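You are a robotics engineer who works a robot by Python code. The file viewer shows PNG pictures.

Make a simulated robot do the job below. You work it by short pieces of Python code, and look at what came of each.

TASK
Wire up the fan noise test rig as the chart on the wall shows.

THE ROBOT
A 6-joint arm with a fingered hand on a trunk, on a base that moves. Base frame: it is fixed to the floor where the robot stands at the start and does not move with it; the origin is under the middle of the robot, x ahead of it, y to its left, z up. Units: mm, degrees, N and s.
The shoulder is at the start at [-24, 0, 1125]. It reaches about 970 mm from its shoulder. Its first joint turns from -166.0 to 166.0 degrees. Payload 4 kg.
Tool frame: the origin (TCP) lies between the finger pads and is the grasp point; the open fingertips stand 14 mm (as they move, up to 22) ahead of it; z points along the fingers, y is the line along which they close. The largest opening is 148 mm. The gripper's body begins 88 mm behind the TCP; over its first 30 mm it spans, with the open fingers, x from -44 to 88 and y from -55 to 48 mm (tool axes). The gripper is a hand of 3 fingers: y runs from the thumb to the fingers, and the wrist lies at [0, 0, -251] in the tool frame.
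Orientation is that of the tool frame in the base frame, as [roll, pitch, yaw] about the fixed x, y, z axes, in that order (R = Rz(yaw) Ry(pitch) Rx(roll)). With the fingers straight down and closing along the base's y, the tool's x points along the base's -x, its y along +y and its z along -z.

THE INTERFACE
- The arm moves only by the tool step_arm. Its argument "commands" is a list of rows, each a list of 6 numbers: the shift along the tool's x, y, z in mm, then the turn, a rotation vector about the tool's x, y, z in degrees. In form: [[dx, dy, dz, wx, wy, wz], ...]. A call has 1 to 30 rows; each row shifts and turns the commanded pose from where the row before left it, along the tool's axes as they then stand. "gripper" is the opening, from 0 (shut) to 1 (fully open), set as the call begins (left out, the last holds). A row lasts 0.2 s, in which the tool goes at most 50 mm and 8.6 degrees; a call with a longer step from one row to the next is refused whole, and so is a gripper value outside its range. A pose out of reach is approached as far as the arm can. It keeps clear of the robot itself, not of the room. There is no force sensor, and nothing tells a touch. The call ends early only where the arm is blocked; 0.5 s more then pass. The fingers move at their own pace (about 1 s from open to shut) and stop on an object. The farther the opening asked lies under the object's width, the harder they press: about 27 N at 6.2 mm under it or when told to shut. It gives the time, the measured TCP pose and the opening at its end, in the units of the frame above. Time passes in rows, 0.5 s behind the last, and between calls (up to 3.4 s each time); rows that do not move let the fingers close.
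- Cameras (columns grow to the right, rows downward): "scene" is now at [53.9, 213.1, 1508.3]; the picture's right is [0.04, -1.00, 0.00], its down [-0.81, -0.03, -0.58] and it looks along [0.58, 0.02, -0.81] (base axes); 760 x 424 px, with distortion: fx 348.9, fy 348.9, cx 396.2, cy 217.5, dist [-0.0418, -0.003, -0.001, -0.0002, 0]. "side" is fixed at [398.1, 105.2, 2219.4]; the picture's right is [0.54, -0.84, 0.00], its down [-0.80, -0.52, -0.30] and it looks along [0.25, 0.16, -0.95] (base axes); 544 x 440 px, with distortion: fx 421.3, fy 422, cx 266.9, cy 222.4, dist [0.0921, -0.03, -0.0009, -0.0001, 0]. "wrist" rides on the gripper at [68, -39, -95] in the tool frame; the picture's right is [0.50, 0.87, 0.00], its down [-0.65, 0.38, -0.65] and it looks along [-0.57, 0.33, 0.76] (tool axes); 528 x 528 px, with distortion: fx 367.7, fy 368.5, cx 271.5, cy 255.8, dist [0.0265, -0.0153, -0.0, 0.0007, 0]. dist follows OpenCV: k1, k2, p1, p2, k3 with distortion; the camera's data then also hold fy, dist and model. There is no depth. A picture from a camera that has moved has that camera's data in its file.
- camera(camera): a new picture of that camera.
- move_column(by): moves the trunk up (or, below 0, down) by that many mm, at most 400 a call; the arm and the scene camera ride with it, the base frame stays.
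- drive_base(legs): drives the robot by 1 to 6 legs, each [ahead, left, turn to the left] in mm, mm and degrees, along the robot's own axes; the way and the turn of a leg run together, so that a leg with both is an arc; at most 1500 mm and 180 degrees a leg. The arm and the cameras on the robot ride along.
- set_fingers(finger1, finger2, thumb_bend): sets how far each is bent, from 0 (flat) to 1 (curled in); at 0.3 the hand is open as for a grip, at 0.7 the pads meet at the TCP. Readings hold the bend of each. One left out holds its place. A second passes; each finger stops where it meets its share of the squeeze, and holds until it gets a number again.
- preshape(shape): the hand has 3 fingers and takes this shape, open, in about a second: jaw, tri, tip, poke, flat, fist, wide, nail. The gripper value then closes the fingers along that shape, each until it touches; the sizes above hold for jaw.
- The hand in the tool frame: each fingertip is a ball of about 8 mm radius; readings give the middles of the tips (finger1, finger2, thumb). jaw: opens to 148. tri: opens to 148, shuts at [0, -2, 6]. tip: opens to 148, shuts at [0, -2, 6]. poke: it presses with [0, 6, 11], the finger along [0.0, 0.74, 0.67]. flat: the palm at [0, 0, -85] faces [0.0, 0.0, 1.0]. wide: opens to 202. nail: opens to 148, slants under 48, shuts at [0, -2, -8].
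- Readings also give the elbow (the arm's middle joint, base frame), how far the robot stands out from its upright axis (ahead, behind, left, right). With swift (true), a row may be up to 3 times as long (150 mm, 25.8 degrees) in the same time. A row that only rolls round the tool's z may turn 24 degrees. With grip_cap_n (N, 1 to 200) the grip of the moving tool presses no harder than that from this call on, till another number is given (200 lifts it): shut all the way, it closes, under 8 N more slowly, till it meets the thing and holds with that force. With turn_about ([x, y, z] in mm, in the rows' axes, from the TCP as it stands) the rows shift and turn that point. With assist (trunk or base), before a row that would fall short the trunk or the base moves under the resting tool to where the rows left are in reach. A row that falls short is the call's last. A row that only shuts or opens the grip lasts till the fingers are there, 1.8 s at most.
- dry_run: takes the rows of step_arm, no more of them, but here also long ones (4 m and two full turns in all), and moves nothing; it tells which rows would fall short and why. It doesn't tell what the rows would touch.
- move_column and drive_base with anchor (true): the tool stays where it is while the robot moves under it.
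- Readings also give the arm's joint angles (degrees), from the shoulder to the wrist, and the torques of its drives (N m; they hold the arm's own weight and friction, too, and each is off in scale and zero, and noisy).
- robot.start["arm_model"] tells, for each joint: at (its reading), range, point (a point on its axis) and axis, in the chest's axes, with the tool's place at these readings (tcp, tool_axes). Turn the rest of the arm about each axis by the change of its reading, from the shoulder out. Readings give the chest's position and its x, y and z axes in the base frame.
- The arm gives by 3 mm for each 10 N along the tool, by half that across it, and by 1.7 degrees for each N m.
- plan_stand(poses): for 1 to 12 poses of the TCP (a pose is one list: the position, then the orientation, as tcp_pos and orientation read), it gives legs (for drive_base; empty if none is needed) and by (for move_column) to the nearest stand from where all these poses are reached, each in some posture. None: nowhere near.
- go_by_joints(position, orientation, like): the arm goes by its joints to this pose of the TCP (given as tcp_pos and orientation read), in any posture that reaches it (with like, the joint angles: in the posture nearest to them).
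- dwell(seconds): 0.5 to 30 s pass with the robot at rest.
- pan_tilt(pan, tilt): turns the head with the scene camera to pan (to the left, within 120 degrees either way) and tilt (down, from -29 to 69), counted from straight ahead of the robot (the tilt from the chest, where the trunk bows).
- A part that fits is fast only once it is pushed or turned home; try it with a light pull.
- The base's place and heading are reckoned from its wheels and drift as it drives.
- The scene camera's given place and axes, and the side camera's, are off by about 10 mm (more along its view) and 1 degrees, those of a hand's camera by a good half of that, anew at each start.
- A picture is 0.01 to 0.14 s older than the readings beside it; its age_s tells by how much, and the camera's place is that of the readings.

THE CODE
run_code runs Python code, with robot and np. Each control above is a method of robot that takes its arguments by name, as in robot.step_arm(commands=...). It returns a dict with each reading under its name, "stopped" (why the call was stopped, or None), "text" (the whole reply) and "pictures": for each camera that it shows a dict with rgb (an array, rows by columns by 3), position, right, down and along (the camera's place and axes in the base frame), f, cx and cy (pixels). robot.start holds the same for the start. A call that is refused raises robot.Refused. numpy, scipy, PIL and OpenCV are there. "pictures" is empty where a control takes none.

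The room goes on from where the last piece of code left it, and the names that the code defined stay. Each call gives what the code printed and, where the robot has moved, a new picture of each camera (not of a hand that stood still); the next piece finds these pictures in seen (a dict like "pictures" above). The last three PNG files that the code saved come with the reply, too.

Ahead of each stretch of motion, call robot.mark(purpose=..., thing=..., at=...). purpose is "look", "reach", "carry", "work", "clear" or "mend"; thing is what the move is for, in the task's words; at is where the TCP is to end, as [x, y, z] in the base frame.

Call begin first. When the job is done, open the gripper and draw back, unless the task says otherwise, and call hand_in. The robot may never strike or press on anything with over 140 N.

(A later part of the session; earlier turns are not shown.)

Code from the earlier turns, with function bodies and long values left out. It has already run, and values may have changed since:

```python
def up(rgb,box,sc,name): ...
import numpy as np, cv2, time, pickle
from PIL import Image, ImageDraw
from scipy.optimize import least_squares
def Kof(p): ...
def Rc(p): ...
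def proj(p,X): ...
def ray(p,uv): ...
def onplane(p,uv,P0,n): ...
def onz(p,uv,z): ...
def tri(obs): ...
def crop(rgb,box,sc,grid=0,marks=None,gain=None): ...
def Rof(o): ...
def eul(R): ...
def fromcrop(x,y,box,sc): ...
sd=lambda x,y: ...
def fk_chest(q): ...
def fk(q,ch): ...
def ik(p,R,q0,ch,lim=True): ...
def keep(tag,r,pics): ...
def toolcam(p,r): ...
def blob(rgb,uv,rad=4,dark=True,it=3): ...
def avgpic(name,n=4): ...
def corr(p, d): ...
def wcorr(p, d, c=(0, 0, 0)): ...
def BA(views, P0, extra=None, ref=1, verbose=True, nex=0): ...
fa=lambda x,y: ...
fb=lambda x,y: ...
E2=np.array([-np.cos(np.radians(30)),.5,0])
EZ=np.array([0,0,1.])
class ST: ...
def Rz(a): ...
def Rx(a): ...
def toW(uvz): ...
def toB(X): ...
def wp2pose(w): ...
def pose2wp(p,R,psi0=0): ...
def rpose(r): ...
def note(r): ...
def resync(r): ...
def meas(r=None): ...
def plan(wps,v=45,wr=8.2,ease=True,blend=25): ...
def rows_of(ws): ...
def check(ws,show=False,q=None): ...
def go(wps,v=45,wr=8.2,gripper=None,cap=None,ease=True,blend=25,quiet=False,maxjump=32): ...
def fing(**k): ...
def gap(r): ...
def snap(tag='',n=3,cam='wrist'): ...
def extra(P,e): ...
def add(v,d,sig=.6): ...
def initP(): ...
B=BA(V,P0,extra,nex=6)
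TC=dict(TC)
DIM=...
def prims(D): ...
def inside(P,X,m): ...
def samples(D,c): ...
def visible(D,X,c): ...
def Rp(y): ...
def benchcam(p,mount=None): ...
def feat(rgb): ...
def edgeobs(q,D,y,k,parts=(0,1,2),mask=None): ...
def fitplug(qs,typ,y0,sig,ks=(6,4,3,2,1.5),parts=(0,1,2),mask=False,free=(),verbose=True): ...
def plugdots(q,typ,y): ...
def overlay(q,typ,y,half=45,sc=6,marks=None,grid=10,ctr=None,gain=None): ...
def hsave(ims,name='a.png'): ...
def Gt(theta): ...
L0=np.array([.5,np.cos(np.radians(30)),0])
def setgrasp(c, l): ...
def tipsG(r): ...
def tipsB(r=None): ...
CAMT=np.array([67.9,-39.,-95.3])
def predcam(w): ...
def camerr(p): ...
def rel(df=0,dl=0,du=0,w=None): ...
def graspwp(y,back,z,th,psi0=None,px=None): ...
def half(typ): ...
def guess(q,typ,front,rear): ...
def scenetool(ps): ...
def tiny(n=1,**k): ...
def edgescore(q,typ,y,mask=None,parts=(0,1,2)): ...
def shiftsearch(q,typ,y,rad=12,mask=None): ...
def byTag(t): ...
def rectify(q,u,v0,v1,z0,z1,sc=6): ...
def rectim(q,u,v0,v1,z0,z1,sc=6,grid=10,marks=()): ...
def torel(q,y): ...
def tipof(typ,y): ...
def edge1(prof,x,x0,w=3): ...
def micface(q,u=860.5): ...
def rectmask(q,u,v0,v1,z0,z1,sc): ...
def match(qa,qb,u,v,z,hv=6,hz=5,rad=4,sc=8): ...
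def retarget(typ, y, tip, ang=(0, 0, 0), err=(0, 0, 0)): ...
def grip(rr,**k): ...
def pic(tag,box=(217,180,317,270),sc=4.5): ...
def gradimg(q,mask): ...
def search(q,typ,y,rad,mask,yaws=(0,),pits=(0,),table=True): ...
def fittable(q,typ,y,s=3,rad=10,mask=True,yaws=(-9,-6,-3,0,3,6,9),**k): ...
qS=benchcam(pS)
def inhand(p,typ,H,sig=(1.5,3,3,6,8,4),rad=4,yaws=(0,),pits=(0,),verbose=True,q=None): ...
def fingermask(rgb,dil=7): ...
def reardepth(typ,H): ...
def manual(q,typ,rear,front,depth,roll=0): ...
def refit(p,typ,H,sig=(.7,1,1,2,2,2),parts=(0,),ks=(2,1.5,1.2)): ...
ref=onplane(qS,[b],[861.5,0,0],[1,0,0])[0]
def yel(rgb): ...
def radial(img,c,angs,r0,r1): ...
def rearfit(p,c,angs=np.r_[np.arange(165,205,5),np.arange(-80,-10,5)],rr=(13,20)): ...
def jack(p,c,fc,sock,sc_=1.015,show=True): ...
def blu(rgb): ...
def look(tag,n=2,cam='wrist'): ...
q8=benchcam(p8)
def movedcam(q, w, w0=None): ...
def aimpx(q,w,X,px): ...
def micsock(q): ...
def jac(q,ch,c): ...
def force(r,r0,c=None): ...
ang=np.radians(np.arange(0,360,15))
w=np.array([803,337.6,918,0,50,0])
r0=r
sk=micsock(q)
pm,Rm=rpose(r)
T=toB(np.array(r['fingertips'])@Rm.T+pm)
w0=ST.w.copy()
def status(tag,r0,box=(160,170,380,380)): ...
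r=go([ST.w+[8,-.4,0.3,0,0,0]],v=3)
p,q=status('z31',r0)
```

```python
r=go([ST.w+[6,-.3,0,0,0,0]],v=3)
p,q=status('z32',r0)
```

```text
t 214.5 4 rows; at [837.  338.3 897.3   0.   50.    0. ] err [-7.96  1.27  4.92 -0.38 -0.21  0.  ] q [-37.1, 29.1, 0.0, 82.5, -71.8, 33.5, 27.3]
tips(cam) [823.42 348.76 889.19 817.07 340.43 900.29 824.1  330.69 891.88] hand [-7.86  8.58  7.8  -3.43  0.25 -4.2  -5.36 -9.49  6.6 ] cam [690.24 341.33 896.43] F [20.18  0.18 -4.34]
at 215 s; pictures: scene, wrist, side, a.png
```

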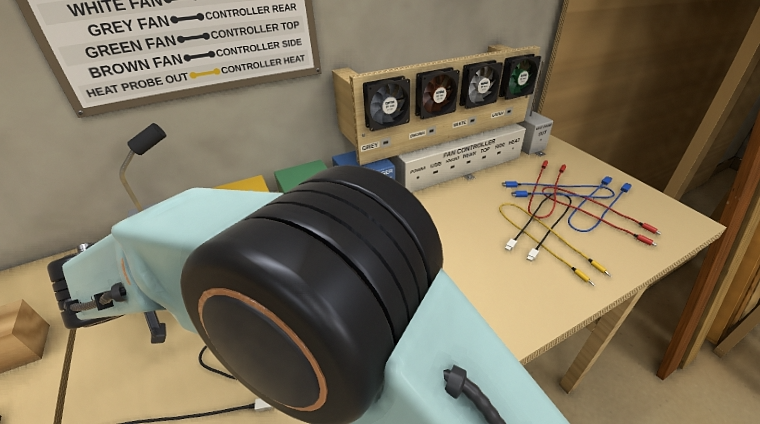

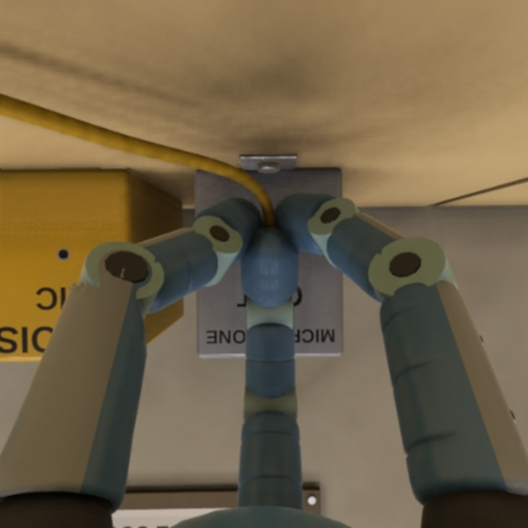

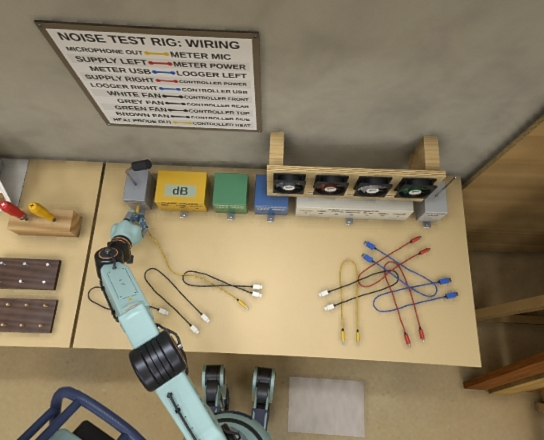

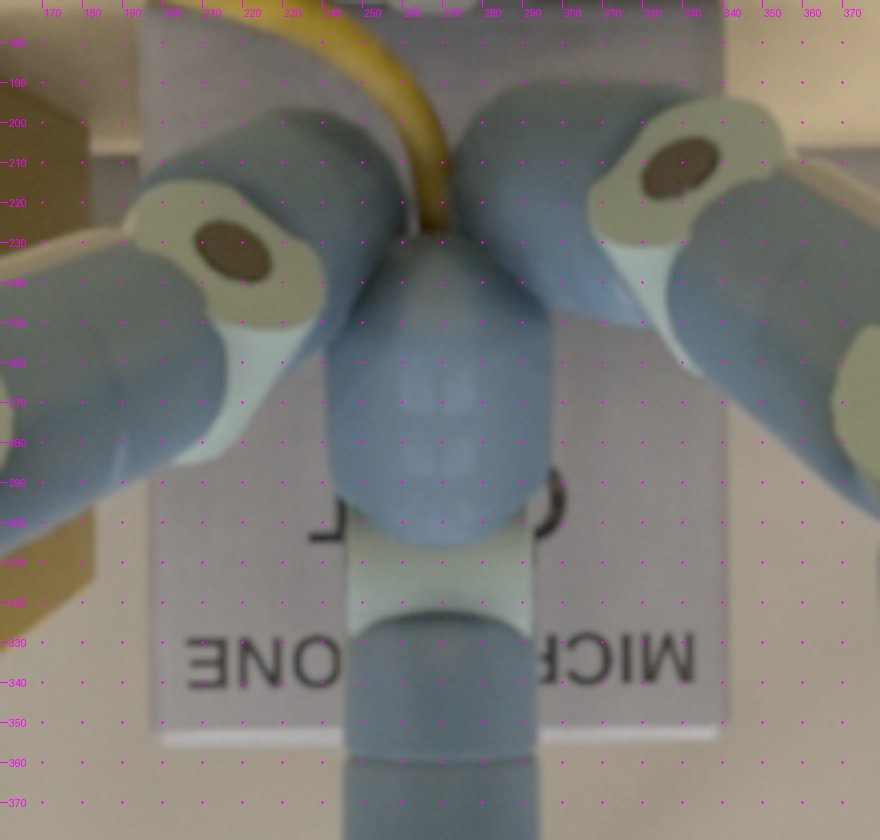

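```python
w0=ST.w.copy(); w1=np.array([802,296.8,997.6,-17,22,0])
robot.mark(purpose='clear',thing='yellow plug in MICROPHONE OUT',at=wp2pose(w1)[0].tolist())
r=go([w0+[-32,0,2,0,0,0],w0+[-38,0,38,0,-8,0],w1],v=[18,28,40],blend=10,gripper=(2*19-16)/148)
p,_=look('z33',4); q=benchcam(p); print(q['position'],tipsG(r))
a,ca=match(qS,q,861.5,343,917,12,5,rad=6); c_,cc=match(q8,q,861.5,368,861,7,5,rad=6); print(a-[343,917],ca,c_-[368,861]+[-.38,.06],cc)
sk=np.r_[861.5,ref[1:]+(a-[343,917])*.65+.35*(c_-[368,861]+[-.38,.06])]; print(sk)
mk=[]
for du in (0,-29): mk+=list(proj(q,sk+np.c_[du+0*ang,4.8*np.cos(ang),4.8*np.sin(ang)]))
bx=(340,80,385,160); im1=crop(byTag('z28')['pics']['wrist']['rgb'],bx,12,grid=10,gain=.7); im2=crop(p['rgb'],bx,12,gain=.7,grid=10); d=ImageDraw.Draw(im2)
for u,v in mk: X=(u-bx[0]+.5)*12;Y=(v-bx[1]+.5)*12; d.ellipse([X-2,Y-2,X+2,Y+2],fill=(0,255,255))
hsave([im1,im2])
```

```text
t 216.7 8 rows; at [802.  296.8 997.6 -17.   22.    0. ] err [ 1.63 -1.73  3.84  0.26  0.1   0.03] q [-34.1, 34.5, 0.0, 42.1, -23.6, 78.5, -10.0]
[ 683.09  334.24 1062.18] [[-10.09  15.52  -8.3 ]
 [ 18.12  -0.42  -7.8 ]
 [ -9.86 -15.67  -8.5 ]]
[-0.12 -0.88] 0.9800667 [-0.38  0.56] 0.93702585
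[861.5  338.26 897.06]
at 217 s; pictures: scene, wrist, side, a.png
```

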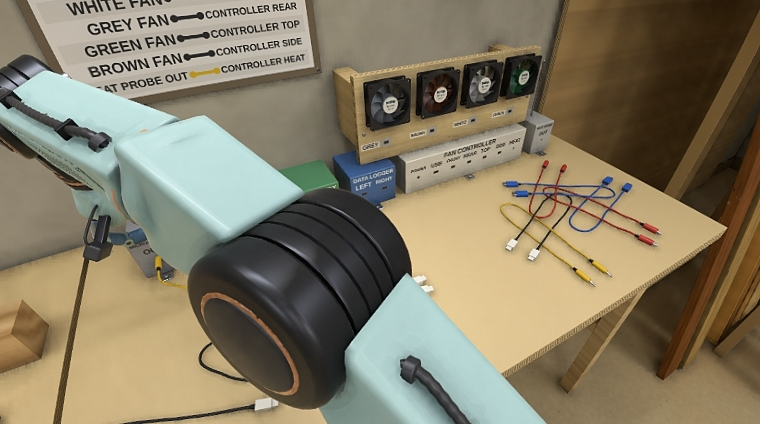

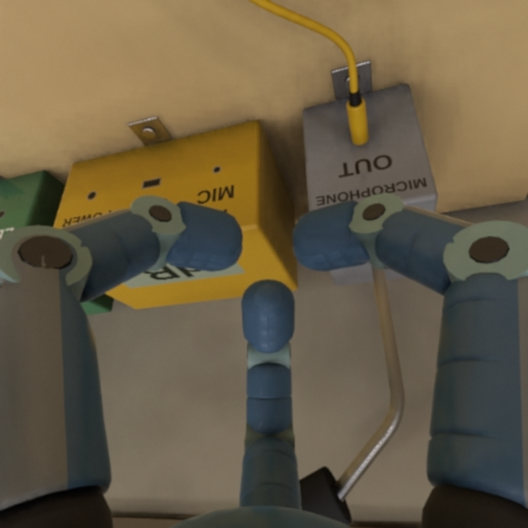

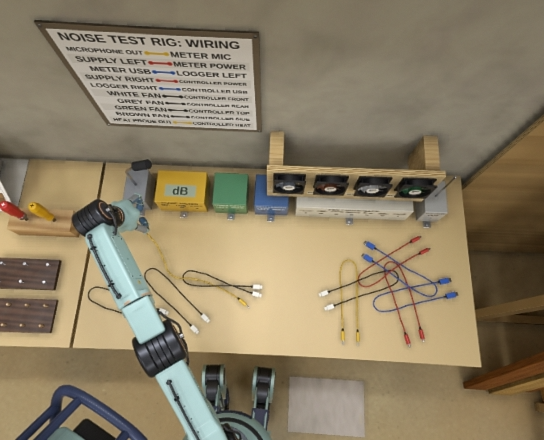

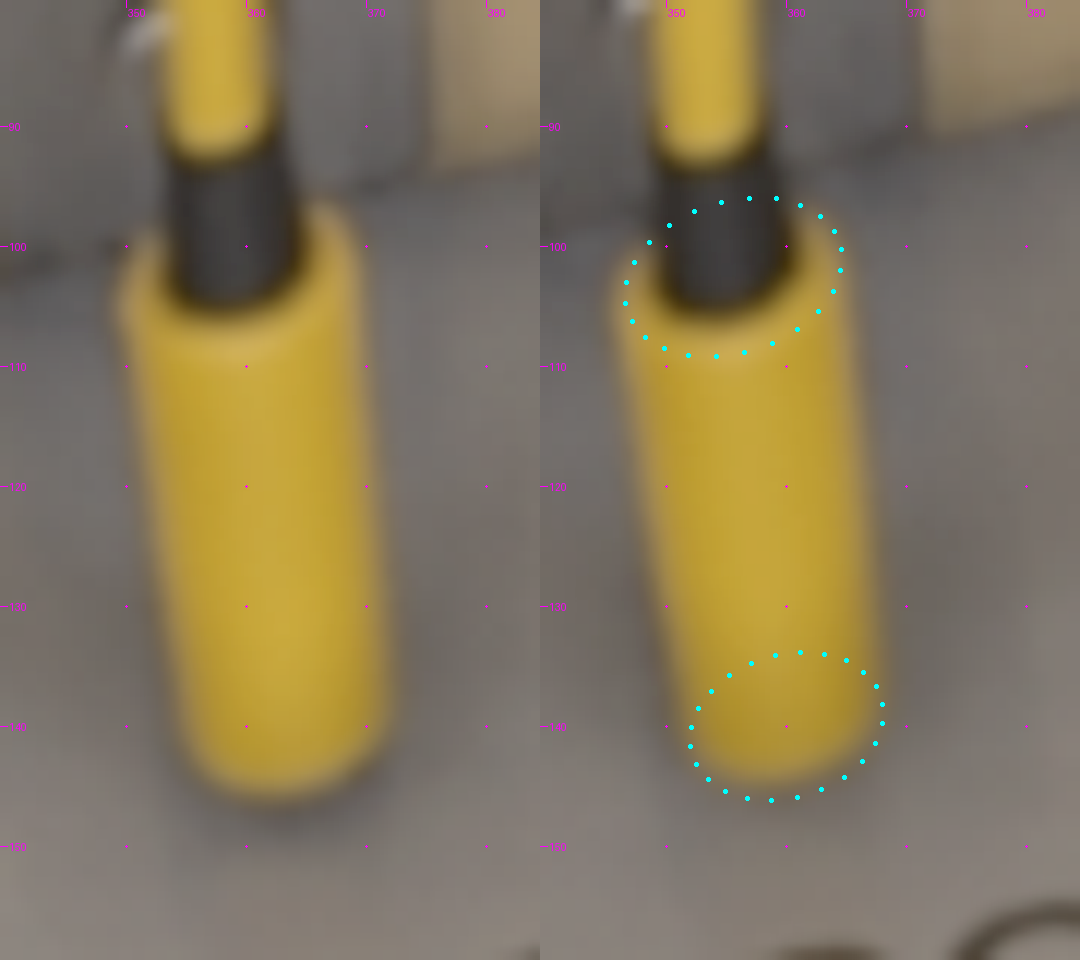

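```python
for t in ['t1','t2','t3','t4','t5','t6','t7','t8','t9','u1','u2','u3','v1','v2','w1','w2','x0','x1','x2','y1','y2','y3','y5','y6']:
    L=byTag(t); rr=L['r']; print(t,rr['time'],L['w'],rr['bend'],tipsG(rr).ravel()[[0,1,2,6,7,8]],'gap %.1f'%gap(rr),np.array(rr['joint torques'])[[1,3,5]])
ims=[]
for t in ['u1','u2','u3','v2','x0','x1','x2','y1','y2','y3','y5','y6']:
    pp=byTag(t)['pics'].get('wrist'); ims.append(Image.fromarray(pp['rgb']).crop((190,160,350,280)).resize((400,300),Image.BICUBIC)); ImageDraw.Draw(ims[-1]).text((5,5),t,fill=(255,0,0))
o=Image.new('RGB',(1600,900))
for i,m in enumerate(ims): o.paste(m,(i%4*400,i//4*300))
o.save('a.png')
pd=avgpic('side',6); crop(pd['rgb'],(70,190,290,350),7,grid=10).save('b.png')
```

```text
t1 103.0 [732.6  334.74 869.    -0.57  33.     0.  ] [0.7, 1.0, 0.57] [ -8.71  16.11  -7.7   -9.81 -16.39  -8.6 ] gap 16.5 [-19.16  -6.27  -0.37]
t2 103.9 [732.6  334.74 869.    -0.57  33.     0.  ] [0.71, 1.0, 0.59] [ -7.49  14.02  -7.3   -8.86 -13.94  -7.  ] gap 12.0 [-18.04  -7.    -0.48]
t3 104.7 [732.6  334.74 869.    -0.57  33.     0.  ] [0.71, 1.0, 0.59] [ -7.49  14.02  -7.3   -8.86 -13.94  -7.  ] gap 12.0 [-18.53  -6.81  -0.49]
t4 105.1 [732.6  334.74 870.    -0.57  33.     0.  ] [0.71, 1.0, 0.59] [ -7.49  14.02  -7.3   -8.86 -13.94  -7.  ] gap 12.0 [-19.35  -6.8   -0.37]
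t5 106.4 [732.6  334.74 870.    -0.57  33.     0.  ] [0.72, 1.0, 0.62] [ -5.82  10.52  -6.1   -6.99 -11.9   -5.  ] gap 6.5 [-18.87  -6.83  -0.36]
t6 107.3 [732.6  334.74 870.    -0.57  33.     0.  ] [0.72, 1.0, 0.62] [ -5.99   9.23  -6.1   -6.99 -11.9   -5.  ] gap 5.2 [-18.22  -6.66  -0.23]
t7 108.2 [732.6  334.74 882.    -0.57  33.     0.  ] [0.72, 1.0, 0.61] [ -5.99   9.23  -6.1   -6.81 -13.39  -3.6 ] gap 6.8 [-19.42  -7.82  -0.37]
t8 109.8 [750. 338. 903.   0.  33.   0.] [0.72, 1.0, 0.62] [ -5.99   9.23  -6.1   -6.81 -13.39  -3.6 ] gap 6.8 [-20.02  -7.41  -0.62]
t9 112.2 [750. 338. 903.   0.  33.   0.] [0.72, 1.0, 0.62] [ -5.99   9.23  -6.1   -6.81 -13.39  -3.6 ] gap 6.8 [-20.09  -7.8   -0.51]
u1 128.7 [744.47 337.46 870.3   -4.52  38.     0.  ] [0.66, 1.0, 0.35] [ -8.09  13.79   6.1   -6.85 -11.86   6.  ] gap 9.7 [-20.02  -7.2   -0.25]
u2 130.0 [744.47 337.46 870.3   -4.52  38.     0.  ] [0.72, 1.0, 0.35] [ -1.3    3.75   2.    -7.64 -13.03   7.4 ] gap 2.7 [-19.6   -7.15  -0.24]
u3 130.8 [744.47 337.46 870.3   -4.52  38.     0.  ] [0.74, 1.0, 0.35] [ -1.04  -0.21   0.2   -7.64 -13.03   7.4 ] gap 0.1 [-19.43  -7.37  -0.37]
v1 134.1 [744.  337.5 884.   -4.5  40.    0. ] [0.66, 1.0, 0.64] [ -8.37  12.11   5.3   -6.88 -12.31  -1.1 ] gap 9.3 [-18.08  -7.48  -0.74]
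v2 135.5 [747.16 334.58 869.3  -11.52  40.     0.  ] [0.66, 1.0, 0.64] [ -8.37  12.11   5.3   -6.88 -12.31  -1.1 ] gap 9.3 [-17.77  -6.95  -0.16]
w1 140.7 [745.69 336.3  875.3  -11.54  38.     0.  ] [0.66, 1.0, 0.36] [ -8.22  12.37   6.2  -11.86 -20.75   5.8 ] gap 17.3 [-20.38  -7.32  -0.18]
w2 146.4 [746.08 335.6  869.   -11.58  38.     0.  ] [0.66, 1.0, 0.35] [ -6.79  13.04   5.3   -8.65 -14.18   5.9 ] gap 11.3 [-19.75  -7.14  -0.32]
x0 146.8 [745.98 335.11 869.9  -11.58  38.     0.  ] [0.66, 1.0, 0.35] [ -6.79  13.04   5.3   -8.65 -14.18   5.9 ] gap 11.3 [-19.95  -7.16  -0.3 ]
x1 147.9 [745.98 335.11 869.9  -11.58  38.     0.  ] [0.71, 1.0, 0.69] [-2.13  8.51  3.   -5.95 -8.11  4.8 ] gap 1.1 [-19.79  -7.19  -0.25]
x2 148.4 [745.98 335.11 869.9  -11.58  38.     0.  ] [0.71, 1.0, 0.69] [-2.13  8.51  3.   -5.95 -8.11  4.8 ] gap 1.1 [-19.61  -7.25  -0.27]
y1 156.2 [745. 336. 884. -12.  38.   0.] [0.7, 1.0, 0.58] [ -8.27  15.28  -7.9   -8.19 -14.79  -7.7 ] gap 14.1 [-20.64  -7.28  -0.33]
y2 157.2 [747.88 335.8  869.5  -16.81  38.     0.  ] [0.71, 1.0, 0.58] [ -8.27  15.28  -7.9   -8.19 -14.79  -7.7 ] gap 14.1 [-21.13  -6.98  -0.31]
y3 158.5 [747.88 335.8  869.5  -16.81  38.     0.  ] [0.7, 1.0, 0.67] [-6.4  13.51 -4.2  -4.04 -7.6  -0.6 ] gap 5.5 [-18.57  -5.98  -0.45]
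y5 158.5 [747.88 335.8  869.5  -16.81  38.     0.  ] [0.7, 1.0, 0.67] [-6.4  13.51 -4.2  -4.04 -7.6  -0.6 ] gap 5.5 [-18.57  -5.98  -0.45]
y6 159.8 [747.88 335.8  881.5  -16.81  38.     0.  ] [0.7, 1.0, 0.68] [-6.93 14.39 -3.8  -2.76 -4.99 -2.4 ] gap 3.9 [-21.01  -7.54  -0.15]
at 217 s; pictures: a.png, b.png
```

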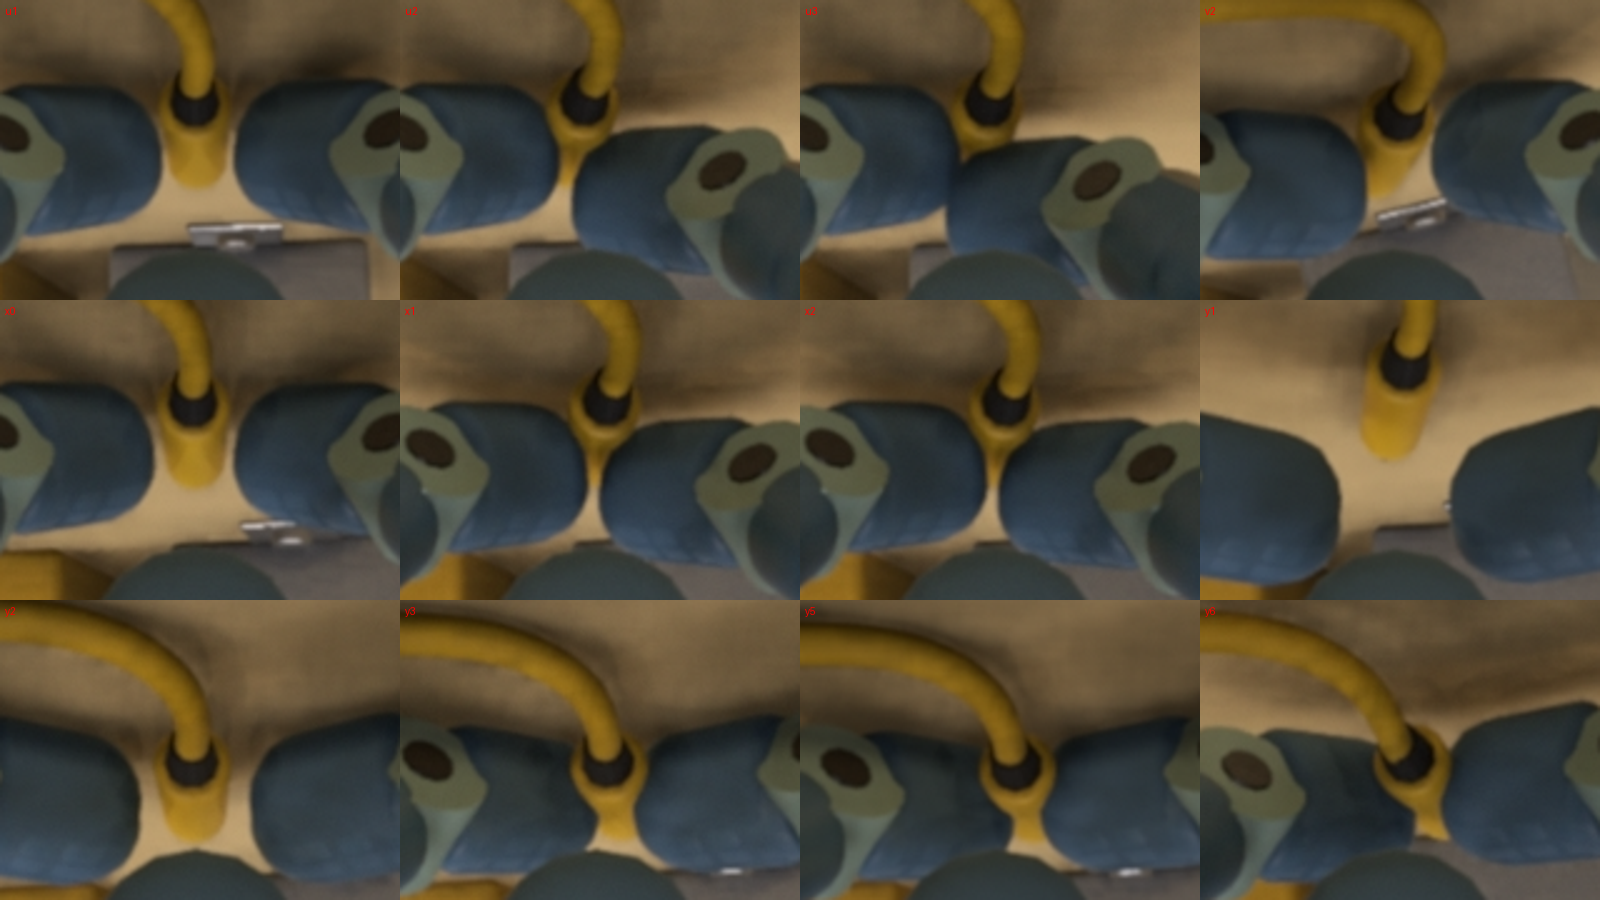

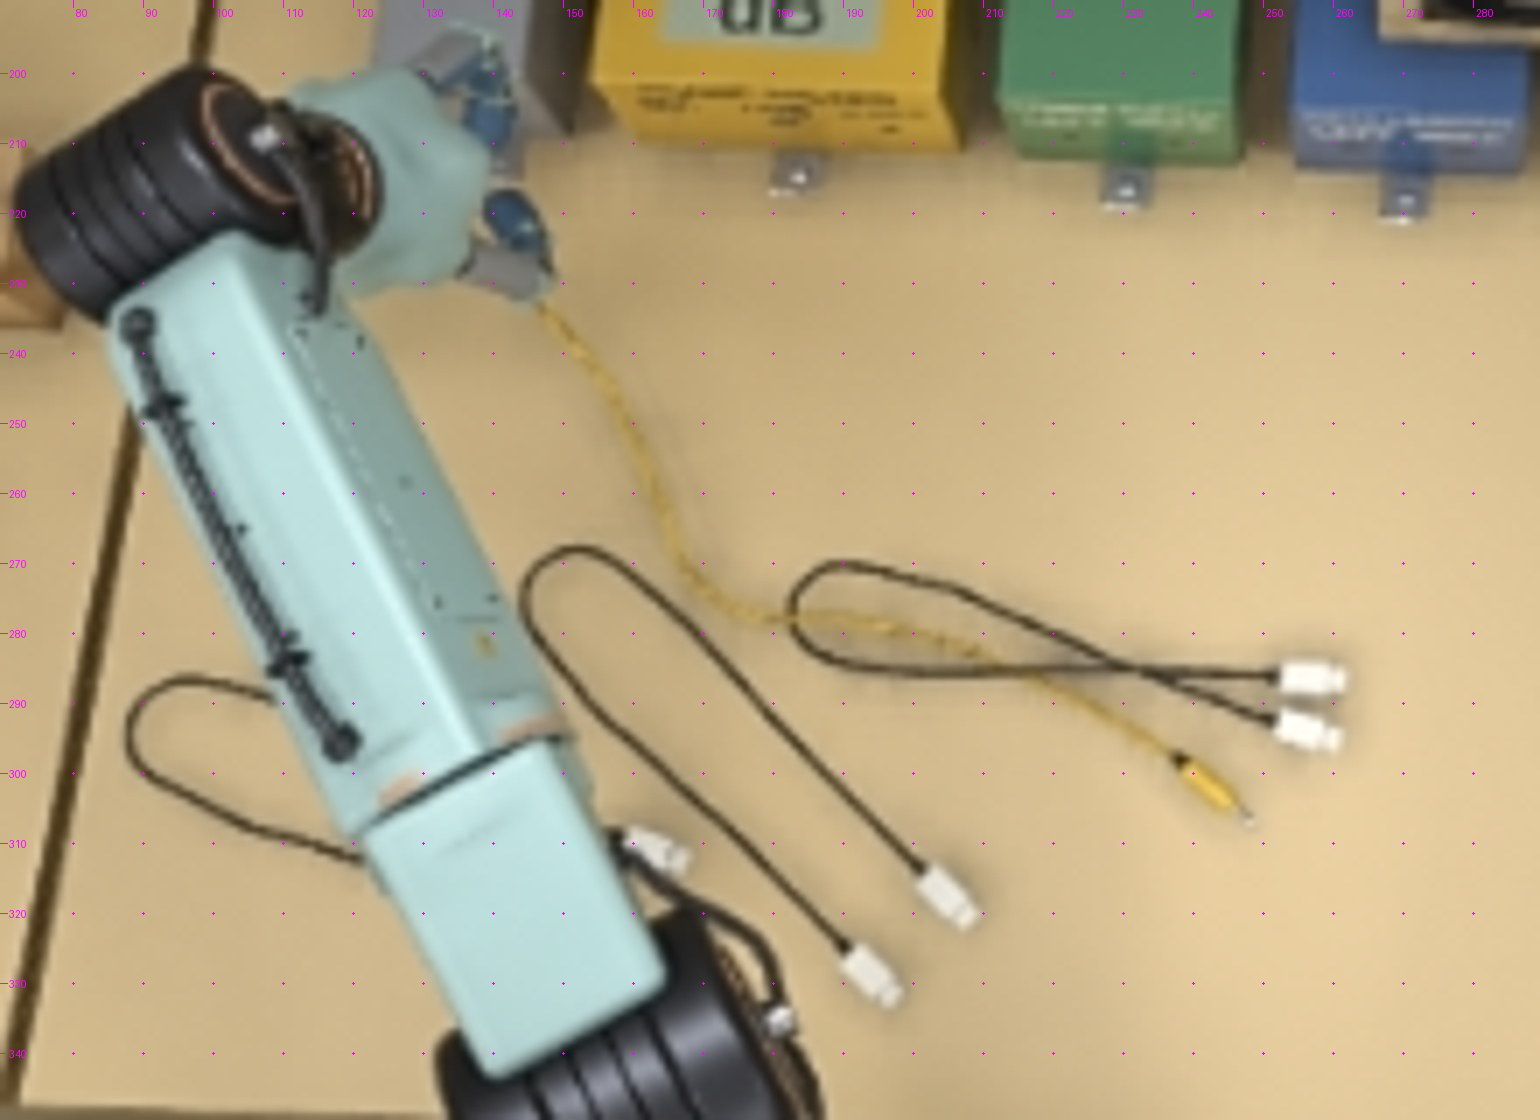

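```python
def discs(rgb):
    f=cv2.GaussianBlur(rgb.astype(np.float32),(0,0),.8); R_,G_,B_=f[...,0],f[...,1],f[...,2]; s=f.sum(2)+1
    br=((R_>G_*1.08)&(G_>B_*1.1)&(s<210)&(s>40)).astype(np.uint8)
    gr=((G_>R_*.99)&(G_>B_*1.08)&(s>130))
    n,lab,st,ce=cv2.connectedComponentsWithStats(br); out=[]
    for i in range(1,n):
        if not 90<st[i,4]<2000 or st[i,4]<.6*st[i,2]*st[i,3]: continue
        m=(lab==i).astype(np.uint8); ring=(cv2.dilate(m,np.ones((9,9),np.uint8))-cv2.dilate(m,np.ones((5,5),np.uint8)))>0
        if gr[ring].mean()>.6: out.append((ce[i][0],ce[i][1],st[i,4]))
    return sorted(out)
obs=[]
for t in ['nail','cal1','cal2','cal3','cal4','n5','n6','t1','y2','z8','z9','z23','z25','z28','z29','z33','u1','w1','x0','z3','z16']:
    L=byTag(t); d=discs(L['pics']['wrist']['rgb']); print(t,np.round(d,1).tolist(),tipsG(L['r'])[[0,2]].ravel()); obs.append((t,d,tipsG(L['r'])))
print(TC.keys(),[TC[k] for k in('right','down','along')])
```

```text
nail [[134.9, 202.3, 204.0], [390.2, 206.2, 208.0], [509.3, 248.4, 693.0]] [-12.56  20.65  -7.4  -11.74 -20.93  -8.2 ]
cal1 [[181.2, 222.0, 219.0], [352.0, 218.5, 192.0], [461.6, 251.8, 615.0]] [ -6.76  11.29  -7.9   -6.22 -10.38  -7.8 ]
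cal2 [[181.0, 222.1, 233.0], [352.3, 218.6, 234.0], [461.5, 252.0, 708.0]] [ -6.76  11.29  -7.9   -6.22 -10.38  -7.8 ]
cal3 [[169.1, 211.2, 236.0], [372.4, 201.8, 230.0], [462.6, 252.3, 711.0]] [-12.33  22.24   5.3   -9.39 -16.06  -2.1 ]
cal4 [[169.3, 211.0, 237.0], [461.6, 253.0, 680.0]] [-12.87  23.71   5.3   -9.23 -16.38  -0.9 ]
n5 [[151.4, 209.5, 239.0], [382.2, 209.6, 244.0], [498.5, 249.2, 780.0]] [-10.08  18.75  -8.5  -10.89 -18.66  -8.1 ]
n6 [[151.7, 209.8, 234.0], [382.1, 209.8, 232.0], [498.5, 249.3, 789.0]] [-10.08  18.75  -8.5  -10.89 -18.66  -8.1 ]
t1 [[158.8, 214.2, 206.0], [372.8, 211.5, 203.0], [486.9, 249.4, 723.0]] [ -8.71  16.11  -7.7   -9.81 -16.39  -8.6 ]
y2 [[165.2, 216.6, 220.0], [483.0, 249.9, 688.0]] [ -8.27  15.28  -7.9   -8.19 -14.79  -7.7 ]
z8 [[152.3, 203.3, 217.0], [392.6, 192.8, 217.0], [480.6, 250.0, 716.0]] [-16.28  26.6    5.4  -12.69 -21.77   0.9 ]
z9 [[146.8, 205.4, 218.0], [394.0, 191.9, 227.0], [478.9, 250.4, 710.0]] [-16.4   27.6    6.   -11.2  -20.21  -4.5 ]
z23 [[155.7, 205.9, 205.0], [382.4, 194.6, 228.0], [467.6, 250.7, 693.0]] [-13.35  23.87   6.3  -11.04 -19.72  -0.8 ]
z25 [[161.6, 213.7, 223.0], [379.8, 196.8, 207.0], [463.6, 252.0, 683.0]] [-12.32  23.86   6.4  -15.59 -25.41   5.  ]
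z28 [[160.0, 213.0, 230.0], [379.7, 196.8, 206.0], [463.8, 252.1, 636.0]] [-12.32  23.86   6.4  -14.54 -24.98   5.6 ]
z29 [[225.6, 237.1, 192.0], [325.1, 220.0, 176.0], [400.1, 266.7, 538.0]] [-5.11  8.15  5.7  -3.88 -7.11  7.1 ]
z33 [[160.1, 213.1, 233.0], [373.1, 211.2, 227.0], [488.2, 249.2, 708.0]] [-10.09  15.52  -8.3   -9.86 -15.67  -8.5 ]
u1 [[191.5, 212.5, 175.0], [345.0, 210.7, 185.0], [424.6, 259.2, 547.0]] [ -8.09  13.79   6.1   -6.85 -11.86   6.  ]
w1 [[162.3, 201.5, 202.0], [343.1, 211.5, 196.0], [422.0, 260.0, 538.0]] [ -8.22  12.37   6.2  -11.86 -20.75   5.8 ]
x0 [[187.0, 211.2, 178.0], [344.3, 212.3, 194.0], [422.9, 260.3, 538.0]] [ -6.79  13.04   5.3   -8.65 -14.18   5.9 ]
z3 [[211.4, 227.3, 180.0], [358.5, 208.9, 220.0], [460.5, 250.6, 659.0]] [-8.55 13.6  -3.9  -2.62 -4.14  0.  ]
z16 [[155.4, 204.0, 194.0], [372.3, 200.4, 203.0], [454.8, 253.8, 648.0]] [-12.01  21.6    5.7  -12.58 -20.79   1.  ]
dict_keys(['position', 'right', 'down', 'along', 'f', 'cx', 'cy', 'fy', 'dist', 'model', 'age_s', 'rgb']) [array([ 0.5 ,  0.87, -0.  ]), array([-0.66,  0.38, -0.65]), array([-0.57,  0.33,  0.76])]
at 217 s; pictures: none, as the robot has not moved
```

```python
MH=np.array([E2,L0,EZ]).T
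def toolcam(mount=None):
    # wrist camera in hand axes (e2,l,z), with mount correction
    ww=ST.w.copy(); pp,RR=wp2pose(ww); qq=predcam(ww); o=dict(qq); Z=Rz(ST.ang)
    o['position']=MH.T@(RR.T@(toW(qq['position'])-pp))
    for k in('right','down','along'): o[k]=MH.T@(RR.T@(Z@qq[k]))
    return o
HC=toolcam(); print(HC['position'],HC['along'],HC['down'])
def joints(x,d,T):
    c=dict(HC); c['position']=HC['position']+x[:3]; out={}
    for (u,v,a) in d:
        sgn=1 if u>270 else -1; n=np.array([.866,.5*sgn,0]); kind='M' if a>450 else 'D'
        X=onplane(c,(u,v),-n*x[3 if kind=='D' else 4],n)[0]+n*x[3 if kind=='D' else 4]; out[(sgn,kind)]=X
    return out
use=[o for o in obs if o[0] not in('z3','z29','x0')]
def res(x):
    r=[]
    for t,d,T in use:
        J=joints(x,d,T)
        for sgn,k in((1,0),(-1,2)):
            if (sgn,'D') in J: r.append(np.linalg.norm(J[(sgn,'D')]-T[k])-x[5])
        if (1,'D') in J and (1,'M') in J: r.append(2*(np.linalg.norm(J[(1,'D')]-J[(1,'M')])-x[6]))
    return np.r_[r,x[:3]/6,(x[3]-9)/1.5,(x[4]-10)/1.5]
s=least_squares(res,[0,0,0,9,10,25,40],loss='soft_l1'); print(s.x,np.abs(s.fun).mean())
for t,d,T in obs:
    J=joints(s.x,d,T)
    if (1,'D') in J and (1,'M') in J:
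        rz=lambda X:np.array([np.hypot(X[0],X[1]),X[2]]); a,b_,c=rz(T[0]),rz(J[(1,'D')]),rz(J[(1,'M')]); print(t,'tip',a,'D',b_,'M',c,'slant %.0f'%np.degrees(np.arctan2(b_[0]-a[0],a[1]-b_[1])))
```

```text
[-87.94   1.11 -98.83] [0.66 0.   0.75] [ 0.75 -0.01 -0.66]
[ 1.52 -0.17 -0.78  9.27  9.84 21.86 33.35] 0.3533759614644023
nail tip [24.17 -7.4 ] D [ 44.31 -15.26] M [ 61.14 -44.  ] slant 69
cal1 tip [13.16 -7.9 ] D [ 33.58 -13.29] M [ 53.48 -40.44] slant 75
cal2 tip [13.16 -7.9 ] D [ 33.64 -13.38] M [ 53.45 -40.47] slant 75
cal3 tip [25.43  5.3 ] D [40.42 -9.98] M [ 53.6  -40.64] slant 44
n5 tip [21.28 -8.5 ] D [ 42.06 -15.21] M [ 59.5  -43.24] slant 72
n6 tip [21.28 -8.5 ] D [ 42.01 -15.26] M [ 59.49 -43.26] slant 72
t1 tip [18.32 -7.7 ] D [ 39.59 -14.27] M [ 57.74 -42.23] slant 73
z8 tip [31.19  5.4 ] D [ 46.33 -10.09] M [ 56.71 -41.78] slant 44
z9 tip [32.1  6. ] D [46.78 -9.98] M [ 56.4  -41.74] slant 43
z23 tip [27.35  6.3 ] D [43.68 -8.81] M [ 54.57 -40.73] slant 47
z25 tip [26.85  6.4 ] D [42.79 -9.26] M [ 53.78 -40.69] slant 45
z28 tip [26.85  6.4 ] D [42.78 -9.26] M [ 53.81 -40.73] slant 45
z29 tip [9.62 5.7 ] D [25.74 -8.41] M [ 40.9  -38.12] slant 49
z33 tip [18.52 -8.3 ] D [ 39.69 -14.19] M [ 57.96 -42.3 ] slant 74
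u1 tip [15.99  6.1 ] D [32.24 -8.33] M [ 46.29 -38.65] slant 48
w1 tip [14.85  6.2 ] D [31.67 -8.29] M [ 45.73 -38.57] slant 49
x0 tip [14.7  5.3] D [31.94 -8.94] M [ 45.87 -38.78] slant 50
z3 tip [16.06 -3.9 ] D [ 36.14 -10.35] M [ 53.42 -39.99] slant 72
z16 tip [24.71  5.7 ] D [40.53 -9.36] M [ 52.15 -40.29] slant 46
at 217 s; pictures: none, as the robot has not moved
```

```python
DIM['y'].update(L=28.8,R=4.7,Lp=13.2)
qd=benchcam(pd,B['mount']['side'])
y=guess(qd,'y',(246,304.7),(238.5,298.5)); print(y)
y=fittable(qd,'y',y,rad=2,mask=False); Y2=y
overlay(qd,'y',y,half=22,sc=14).save('a.png')
setgrasp([-6.5,0,-7],[0,1,0]); print(ST.w)
hov=graspwp(y,18,869.5+28,35); hov=rel(-10,0,0,hov); print(hov)
wps=[np.array([690,190,975,-55,26,0]),hov+[15,20,35,6,-2,0],hov]
ws=plan(wps,[48,48,25]); print(check(ws,True)[:2])
```

```text
[ 550.32  -31.04  862.3  -126.98    0.      0.  ]
fit y [ 549.66  -31.53  862.3  -127.15   -0.      0.  ] +- [0.89 0.84 0.35 2.86 0.4  0.01] n [122] med 0.26 
[ 784.04  302.29 1004.03  -17.     22.      0.  ]
[ 566.57   -9.21  897.5  -127.15   35.      0.  ]
[ 777.4   294.36 1001.98  -19.68   22.28    0.  ] [-34.26  31.83   0.    48.04 -25.02  76.28  -5.52] 0.0
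[759.08 272.48 996.33 -27.09  23.06   0.  ] [-34.21  27.17   0.    57.45 -27.76  74.05   4.01] 0.0
[739.02 248.53 990.14 -35.19  23.91   0.  ] [-34.03  23.23   0.    65.43 -30.32  73.14  13.91] 0.0
[718.97 224.59 983.94 -43.29  24.77   0.  ] [-33.69  20.04   0.    71.95 -32.32  73.22  23.25] 0.0
[698.97 200.66 977.76 -51.4   25.62   0.  ] [-33.14  17.37   0.    77.47 -33.71  73.93  32.02] 0.0
[682.64 177.82 972.11 -59.5   26.48   0.  ] [-32.22  15.66   0.    81.27 -34.41  75.33  39.86] 0.0
[669.35 155.86 966.9  -67.6   27.33   0.  ] [-30.95  14.65   0.    83.79 -34.52  77.12  46.9 ] 0.0
[656.07 133.91 961.7  -75.7   28.19   0.  ] [-29.37  13.84   0.    85.99 -34.16  78.93  53.45] 0.0
[642.79 111.96 956.49 -83.8   29.05   0.  ] [-27.48  13.18   0.    87.93 -33.37  80.68  59.54] 0.0
[629.5   90.01 951.29 -91.91  29.91   0.  ] [-25.24  12.65   0.    89.66 -32.22  82.32  65.18] 0.0
[ 616.22   68.06  946.08 -100.01   30.76    0.  ] [-22.66  12.23   0.    91.21 -30.77  83.8   70.38] 0.0
[ 602.94   46.11  940.88 -108.11   31.62    0.  ] [-19.73  11.92   0.    92.6  -29.06  85.11  75.16] 0.0
[ 589.66   24.16  935.66 -116.21   32.48    0.  ] [-16.46  11.72   0.    93.85 -27.14  86.23  79.53] 0.0
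[ 577.44    5.29  922.73 -122.79   33.56    0.  ] [-13.52  12.12   0.    95.72 -25.75  86.02  83.39] 0.0
[ 569.46   -5.37  904.23 -126.     34.62    0.  ] [-11.95  13.17   0.    97.74 -25.41  84.51  85.97] 0.0
[ 566.57   -9.21  897.5  -127.15   35.      0.  ] [-11.38  13.6    0.    98.42 -25.28  83.97  86.87] 0.0
(np.float64(1.2801792876636567e-12), np.float64(9.893358247318243))
at 217 s; pictures: a.png
```

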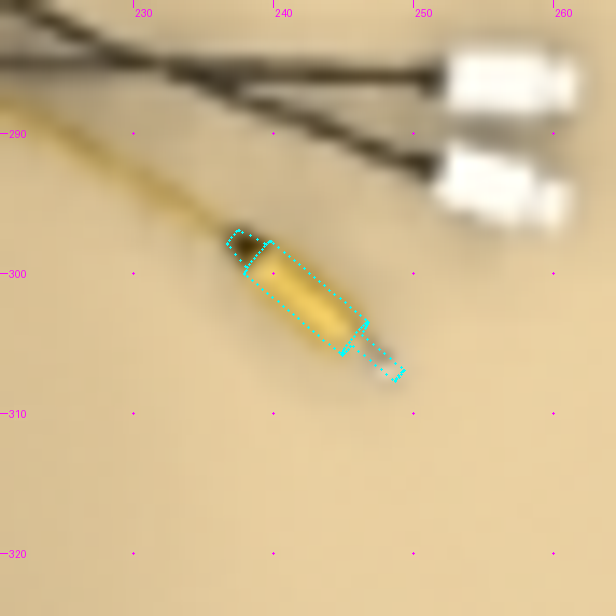

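```python
robot.mark(purpose='reach',thing='free plug of the yellow microphone cable',at=wp2pose(graspwp(y,18,869.5,35))[0].tolist())
r=fing(finger2=1.0)
r=go(wps,v=[48,48,25])
p,_=look('a1',3); q=benchcam(p); print(camerr(p),tipsG(r).ravel())
y=fittable(q,'y',Y2,rad=12); 
hsave([overlay(q,'y',y,half=(110,80),sc=5)])
```

```text
bend [0.7, 0.96, 0.57] tips [-10.09  15.52  -8.3  -16.85  -0.78 -40.2   -9.86 -15.67  -8.5 ] gap 15.2 
t 221.6 16 rows; at [ 566.57   -9.21  897.5  -127.15   35.      0.  ] err [ 0.06 -0.79  1.43 -0.05 -0.13  0.31] q [-11.3, 13.5, 0.0, 98.2, -25.3, 84.0, 86.9]
[-0.16 -2.23  2.75] [-10.09  15.52  -8.3  -20.5    0.29 -44.5   -9.86 -15.67  -8.5 ]
fit y [ 547.77  -33.67  862.34 -128.71   -0.09    0.  ] +- [0.51 0.64 0.33 0.36 0.38 0.01] n [108] med 0.22
at 222 s; pictures: scene, wrist, side, a.png
```

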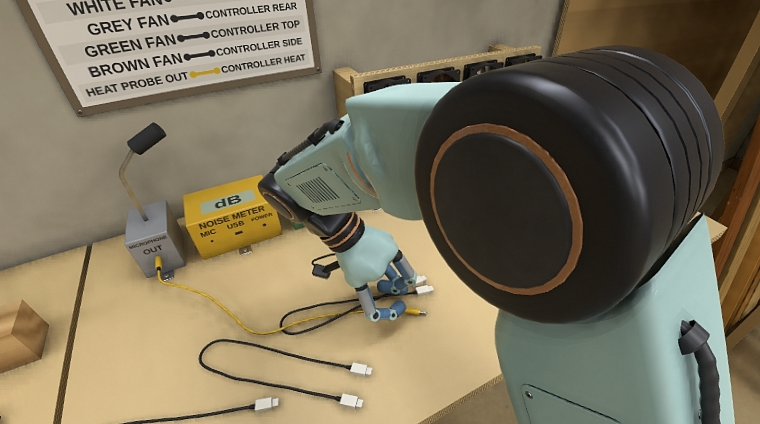

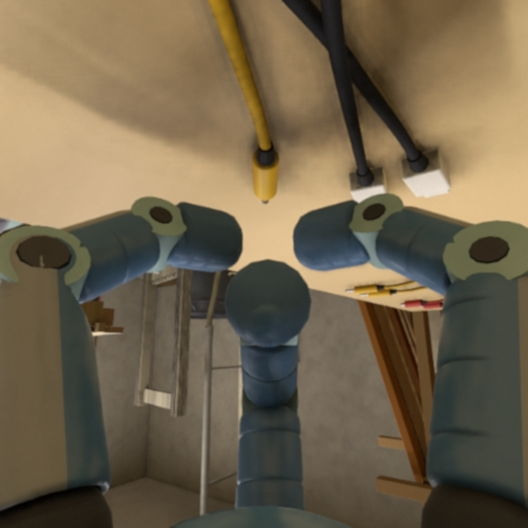

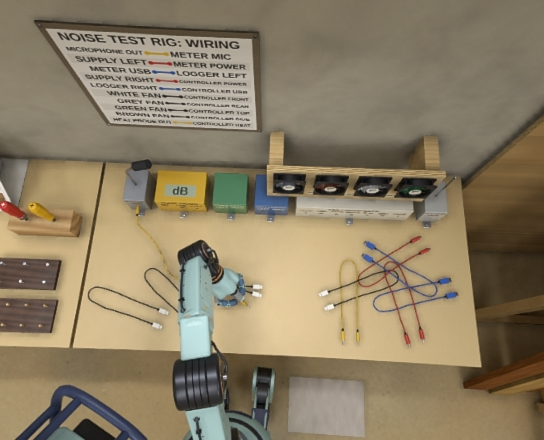

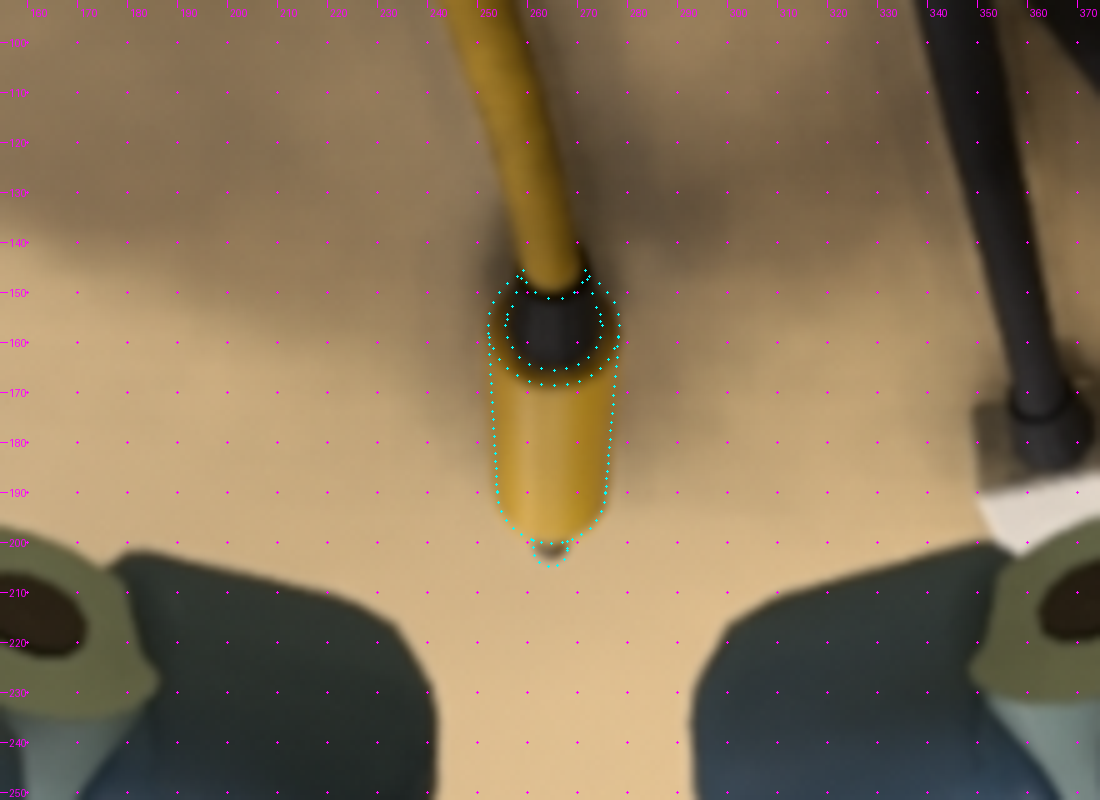

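```python
def local(y,X): return (np.atleast_2d(X)-np.r_[y[:2],ST.zt])@Rz(y[3])
print('boot',local(y,onz(q,[(363,178),(362,168)],ST.zt+4)))
print('cable',local(y,onz(q,[(357,150),(348,110),(338,60),(331,10)],ST.zt+2.5)))
y1=fittable(q,'w',guess(q,'w',(369,192),(363,178)),rad=4); y2_=fittable(q,'w',guess(q,'w',(434,187),(419,163)),rad=4)
print(local(y,y1[:3]),y1[3]-y[3],local(y,y2_[:3]),y2_[3]-y[3])
ya=fitplug(q,'w',y2_,[3,3,.35,6,.4,1],ks=(2,2,1.5),mask=True,free=('W','H','L'))
hsave([overlay(q,'w',y1,half=45,sc=8),overlay(q,'w',y2_,half=45,sc=8)])
```

```text
boot [[ -9.94  40.32   4.  ]
 [-18.6   37.61   4.  ]]
cable [[-29.37  33.05   2.5 ]
 [-52.25  24.57   2.5 ]
 [-71.81  17.62   2.5 ]
 [-85.55  13.37   2.5 ]]
fit w [ 579.55  -73.08  861.48 -106.91   -0.02   -1.46] +- [0.42 0.97 0.42 0.75 0.37 1.56] n [110] med 0.20 
fit w [606.02 -74.99 861.56 -92.58   0.01   0.01] +- [0.24 0.78 0.32 0.5  0.31 0.82] n [125] med 0.19 
[[10.88 49.44  3.88]] 21.79535529875797 [[-4.18 71.29  3.96]] 36.12758209987393
fit w [606.06 -74.9  861.56 -92.54   0.05  -0.03] +- [0.27 0.95 0.33 0.57 0.4  0.82] n [126] med 0.19 {'W': 13.51, 'H': 8.08, 'L': 21.48}
at 222 s; pictures: a.png
```

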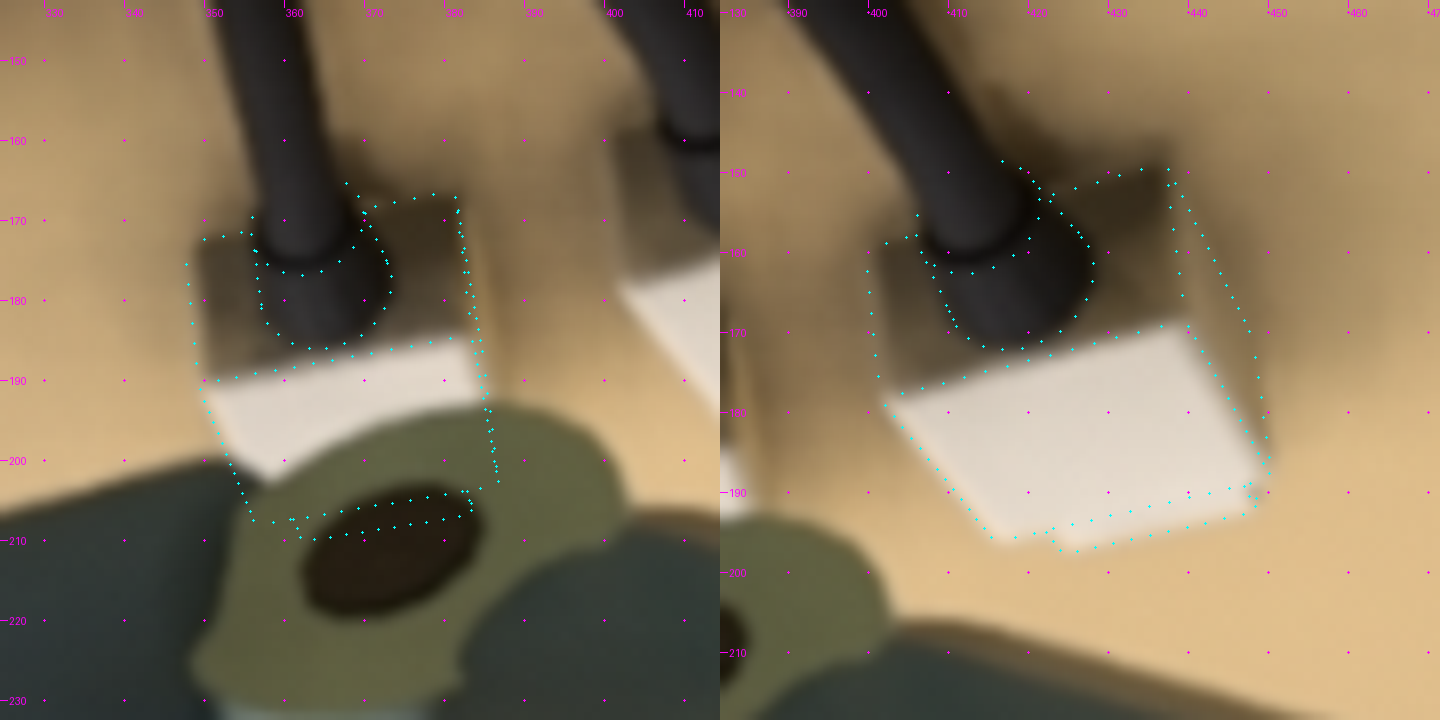

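```python
def pickwp(q,y,back,z,th,roll=0,px=267.5):
    g=graspwp(y,back,z,th); g[5]=roll
    e=q['position']-predcam(ST.w)['position']; g=rel(-.6*(e@Rz(g[3]))[0],0,0,g)
    X=y[:3]-(back+2)*Rp(y)[:,0]
    for _ in range(3): g=rel(0,(proj(movedcam(q,g),X)[0,0]-px)/2.95,0,g)
    return g
g=pickwp(q,y,18,869.3,28,3.5); print(g); r0=ST.r
r=go([rel(-1,0,9,g),g],v=[12,4],cap=8,blend=8)
p,_=look('a2',1); q=benchcam(p); print(camerr(p),force(r,r0)[0])
y=fittable(q,'y',y,rad=4); print(local(y,toB(ST.p+ST.R@ST.c)))
hsave([overlay(q,'y',y,half=(130,70),sc=5)])
```

```text
[ 558.34  -17.67  869.3  -128.71   28.      3.5 ]
t 223.1 6 rows; at [ 558.34  -17.67  869.3  -128.71   28.      3.5 ] err [ 0.61  0.24  2.84  0.06 -0.09  0.12] q [-9.1, 10.1, 0.0, 106.3, -24.4, 72.0, 89.6]
[ 0.95 -1.55  1.42] [ 0.29  0.06 -0.91]
fit y [ 550.18  -32.65  862.38 -128.41   -0.02    0.  ] +- [0.57 0.73 0.35 0.37 0.38 0.01] n [88] med 0.23 
[[-16.81  -2.92  11.7 ]]
at 223 s; pictures: scene, wrist, side, a.png
```

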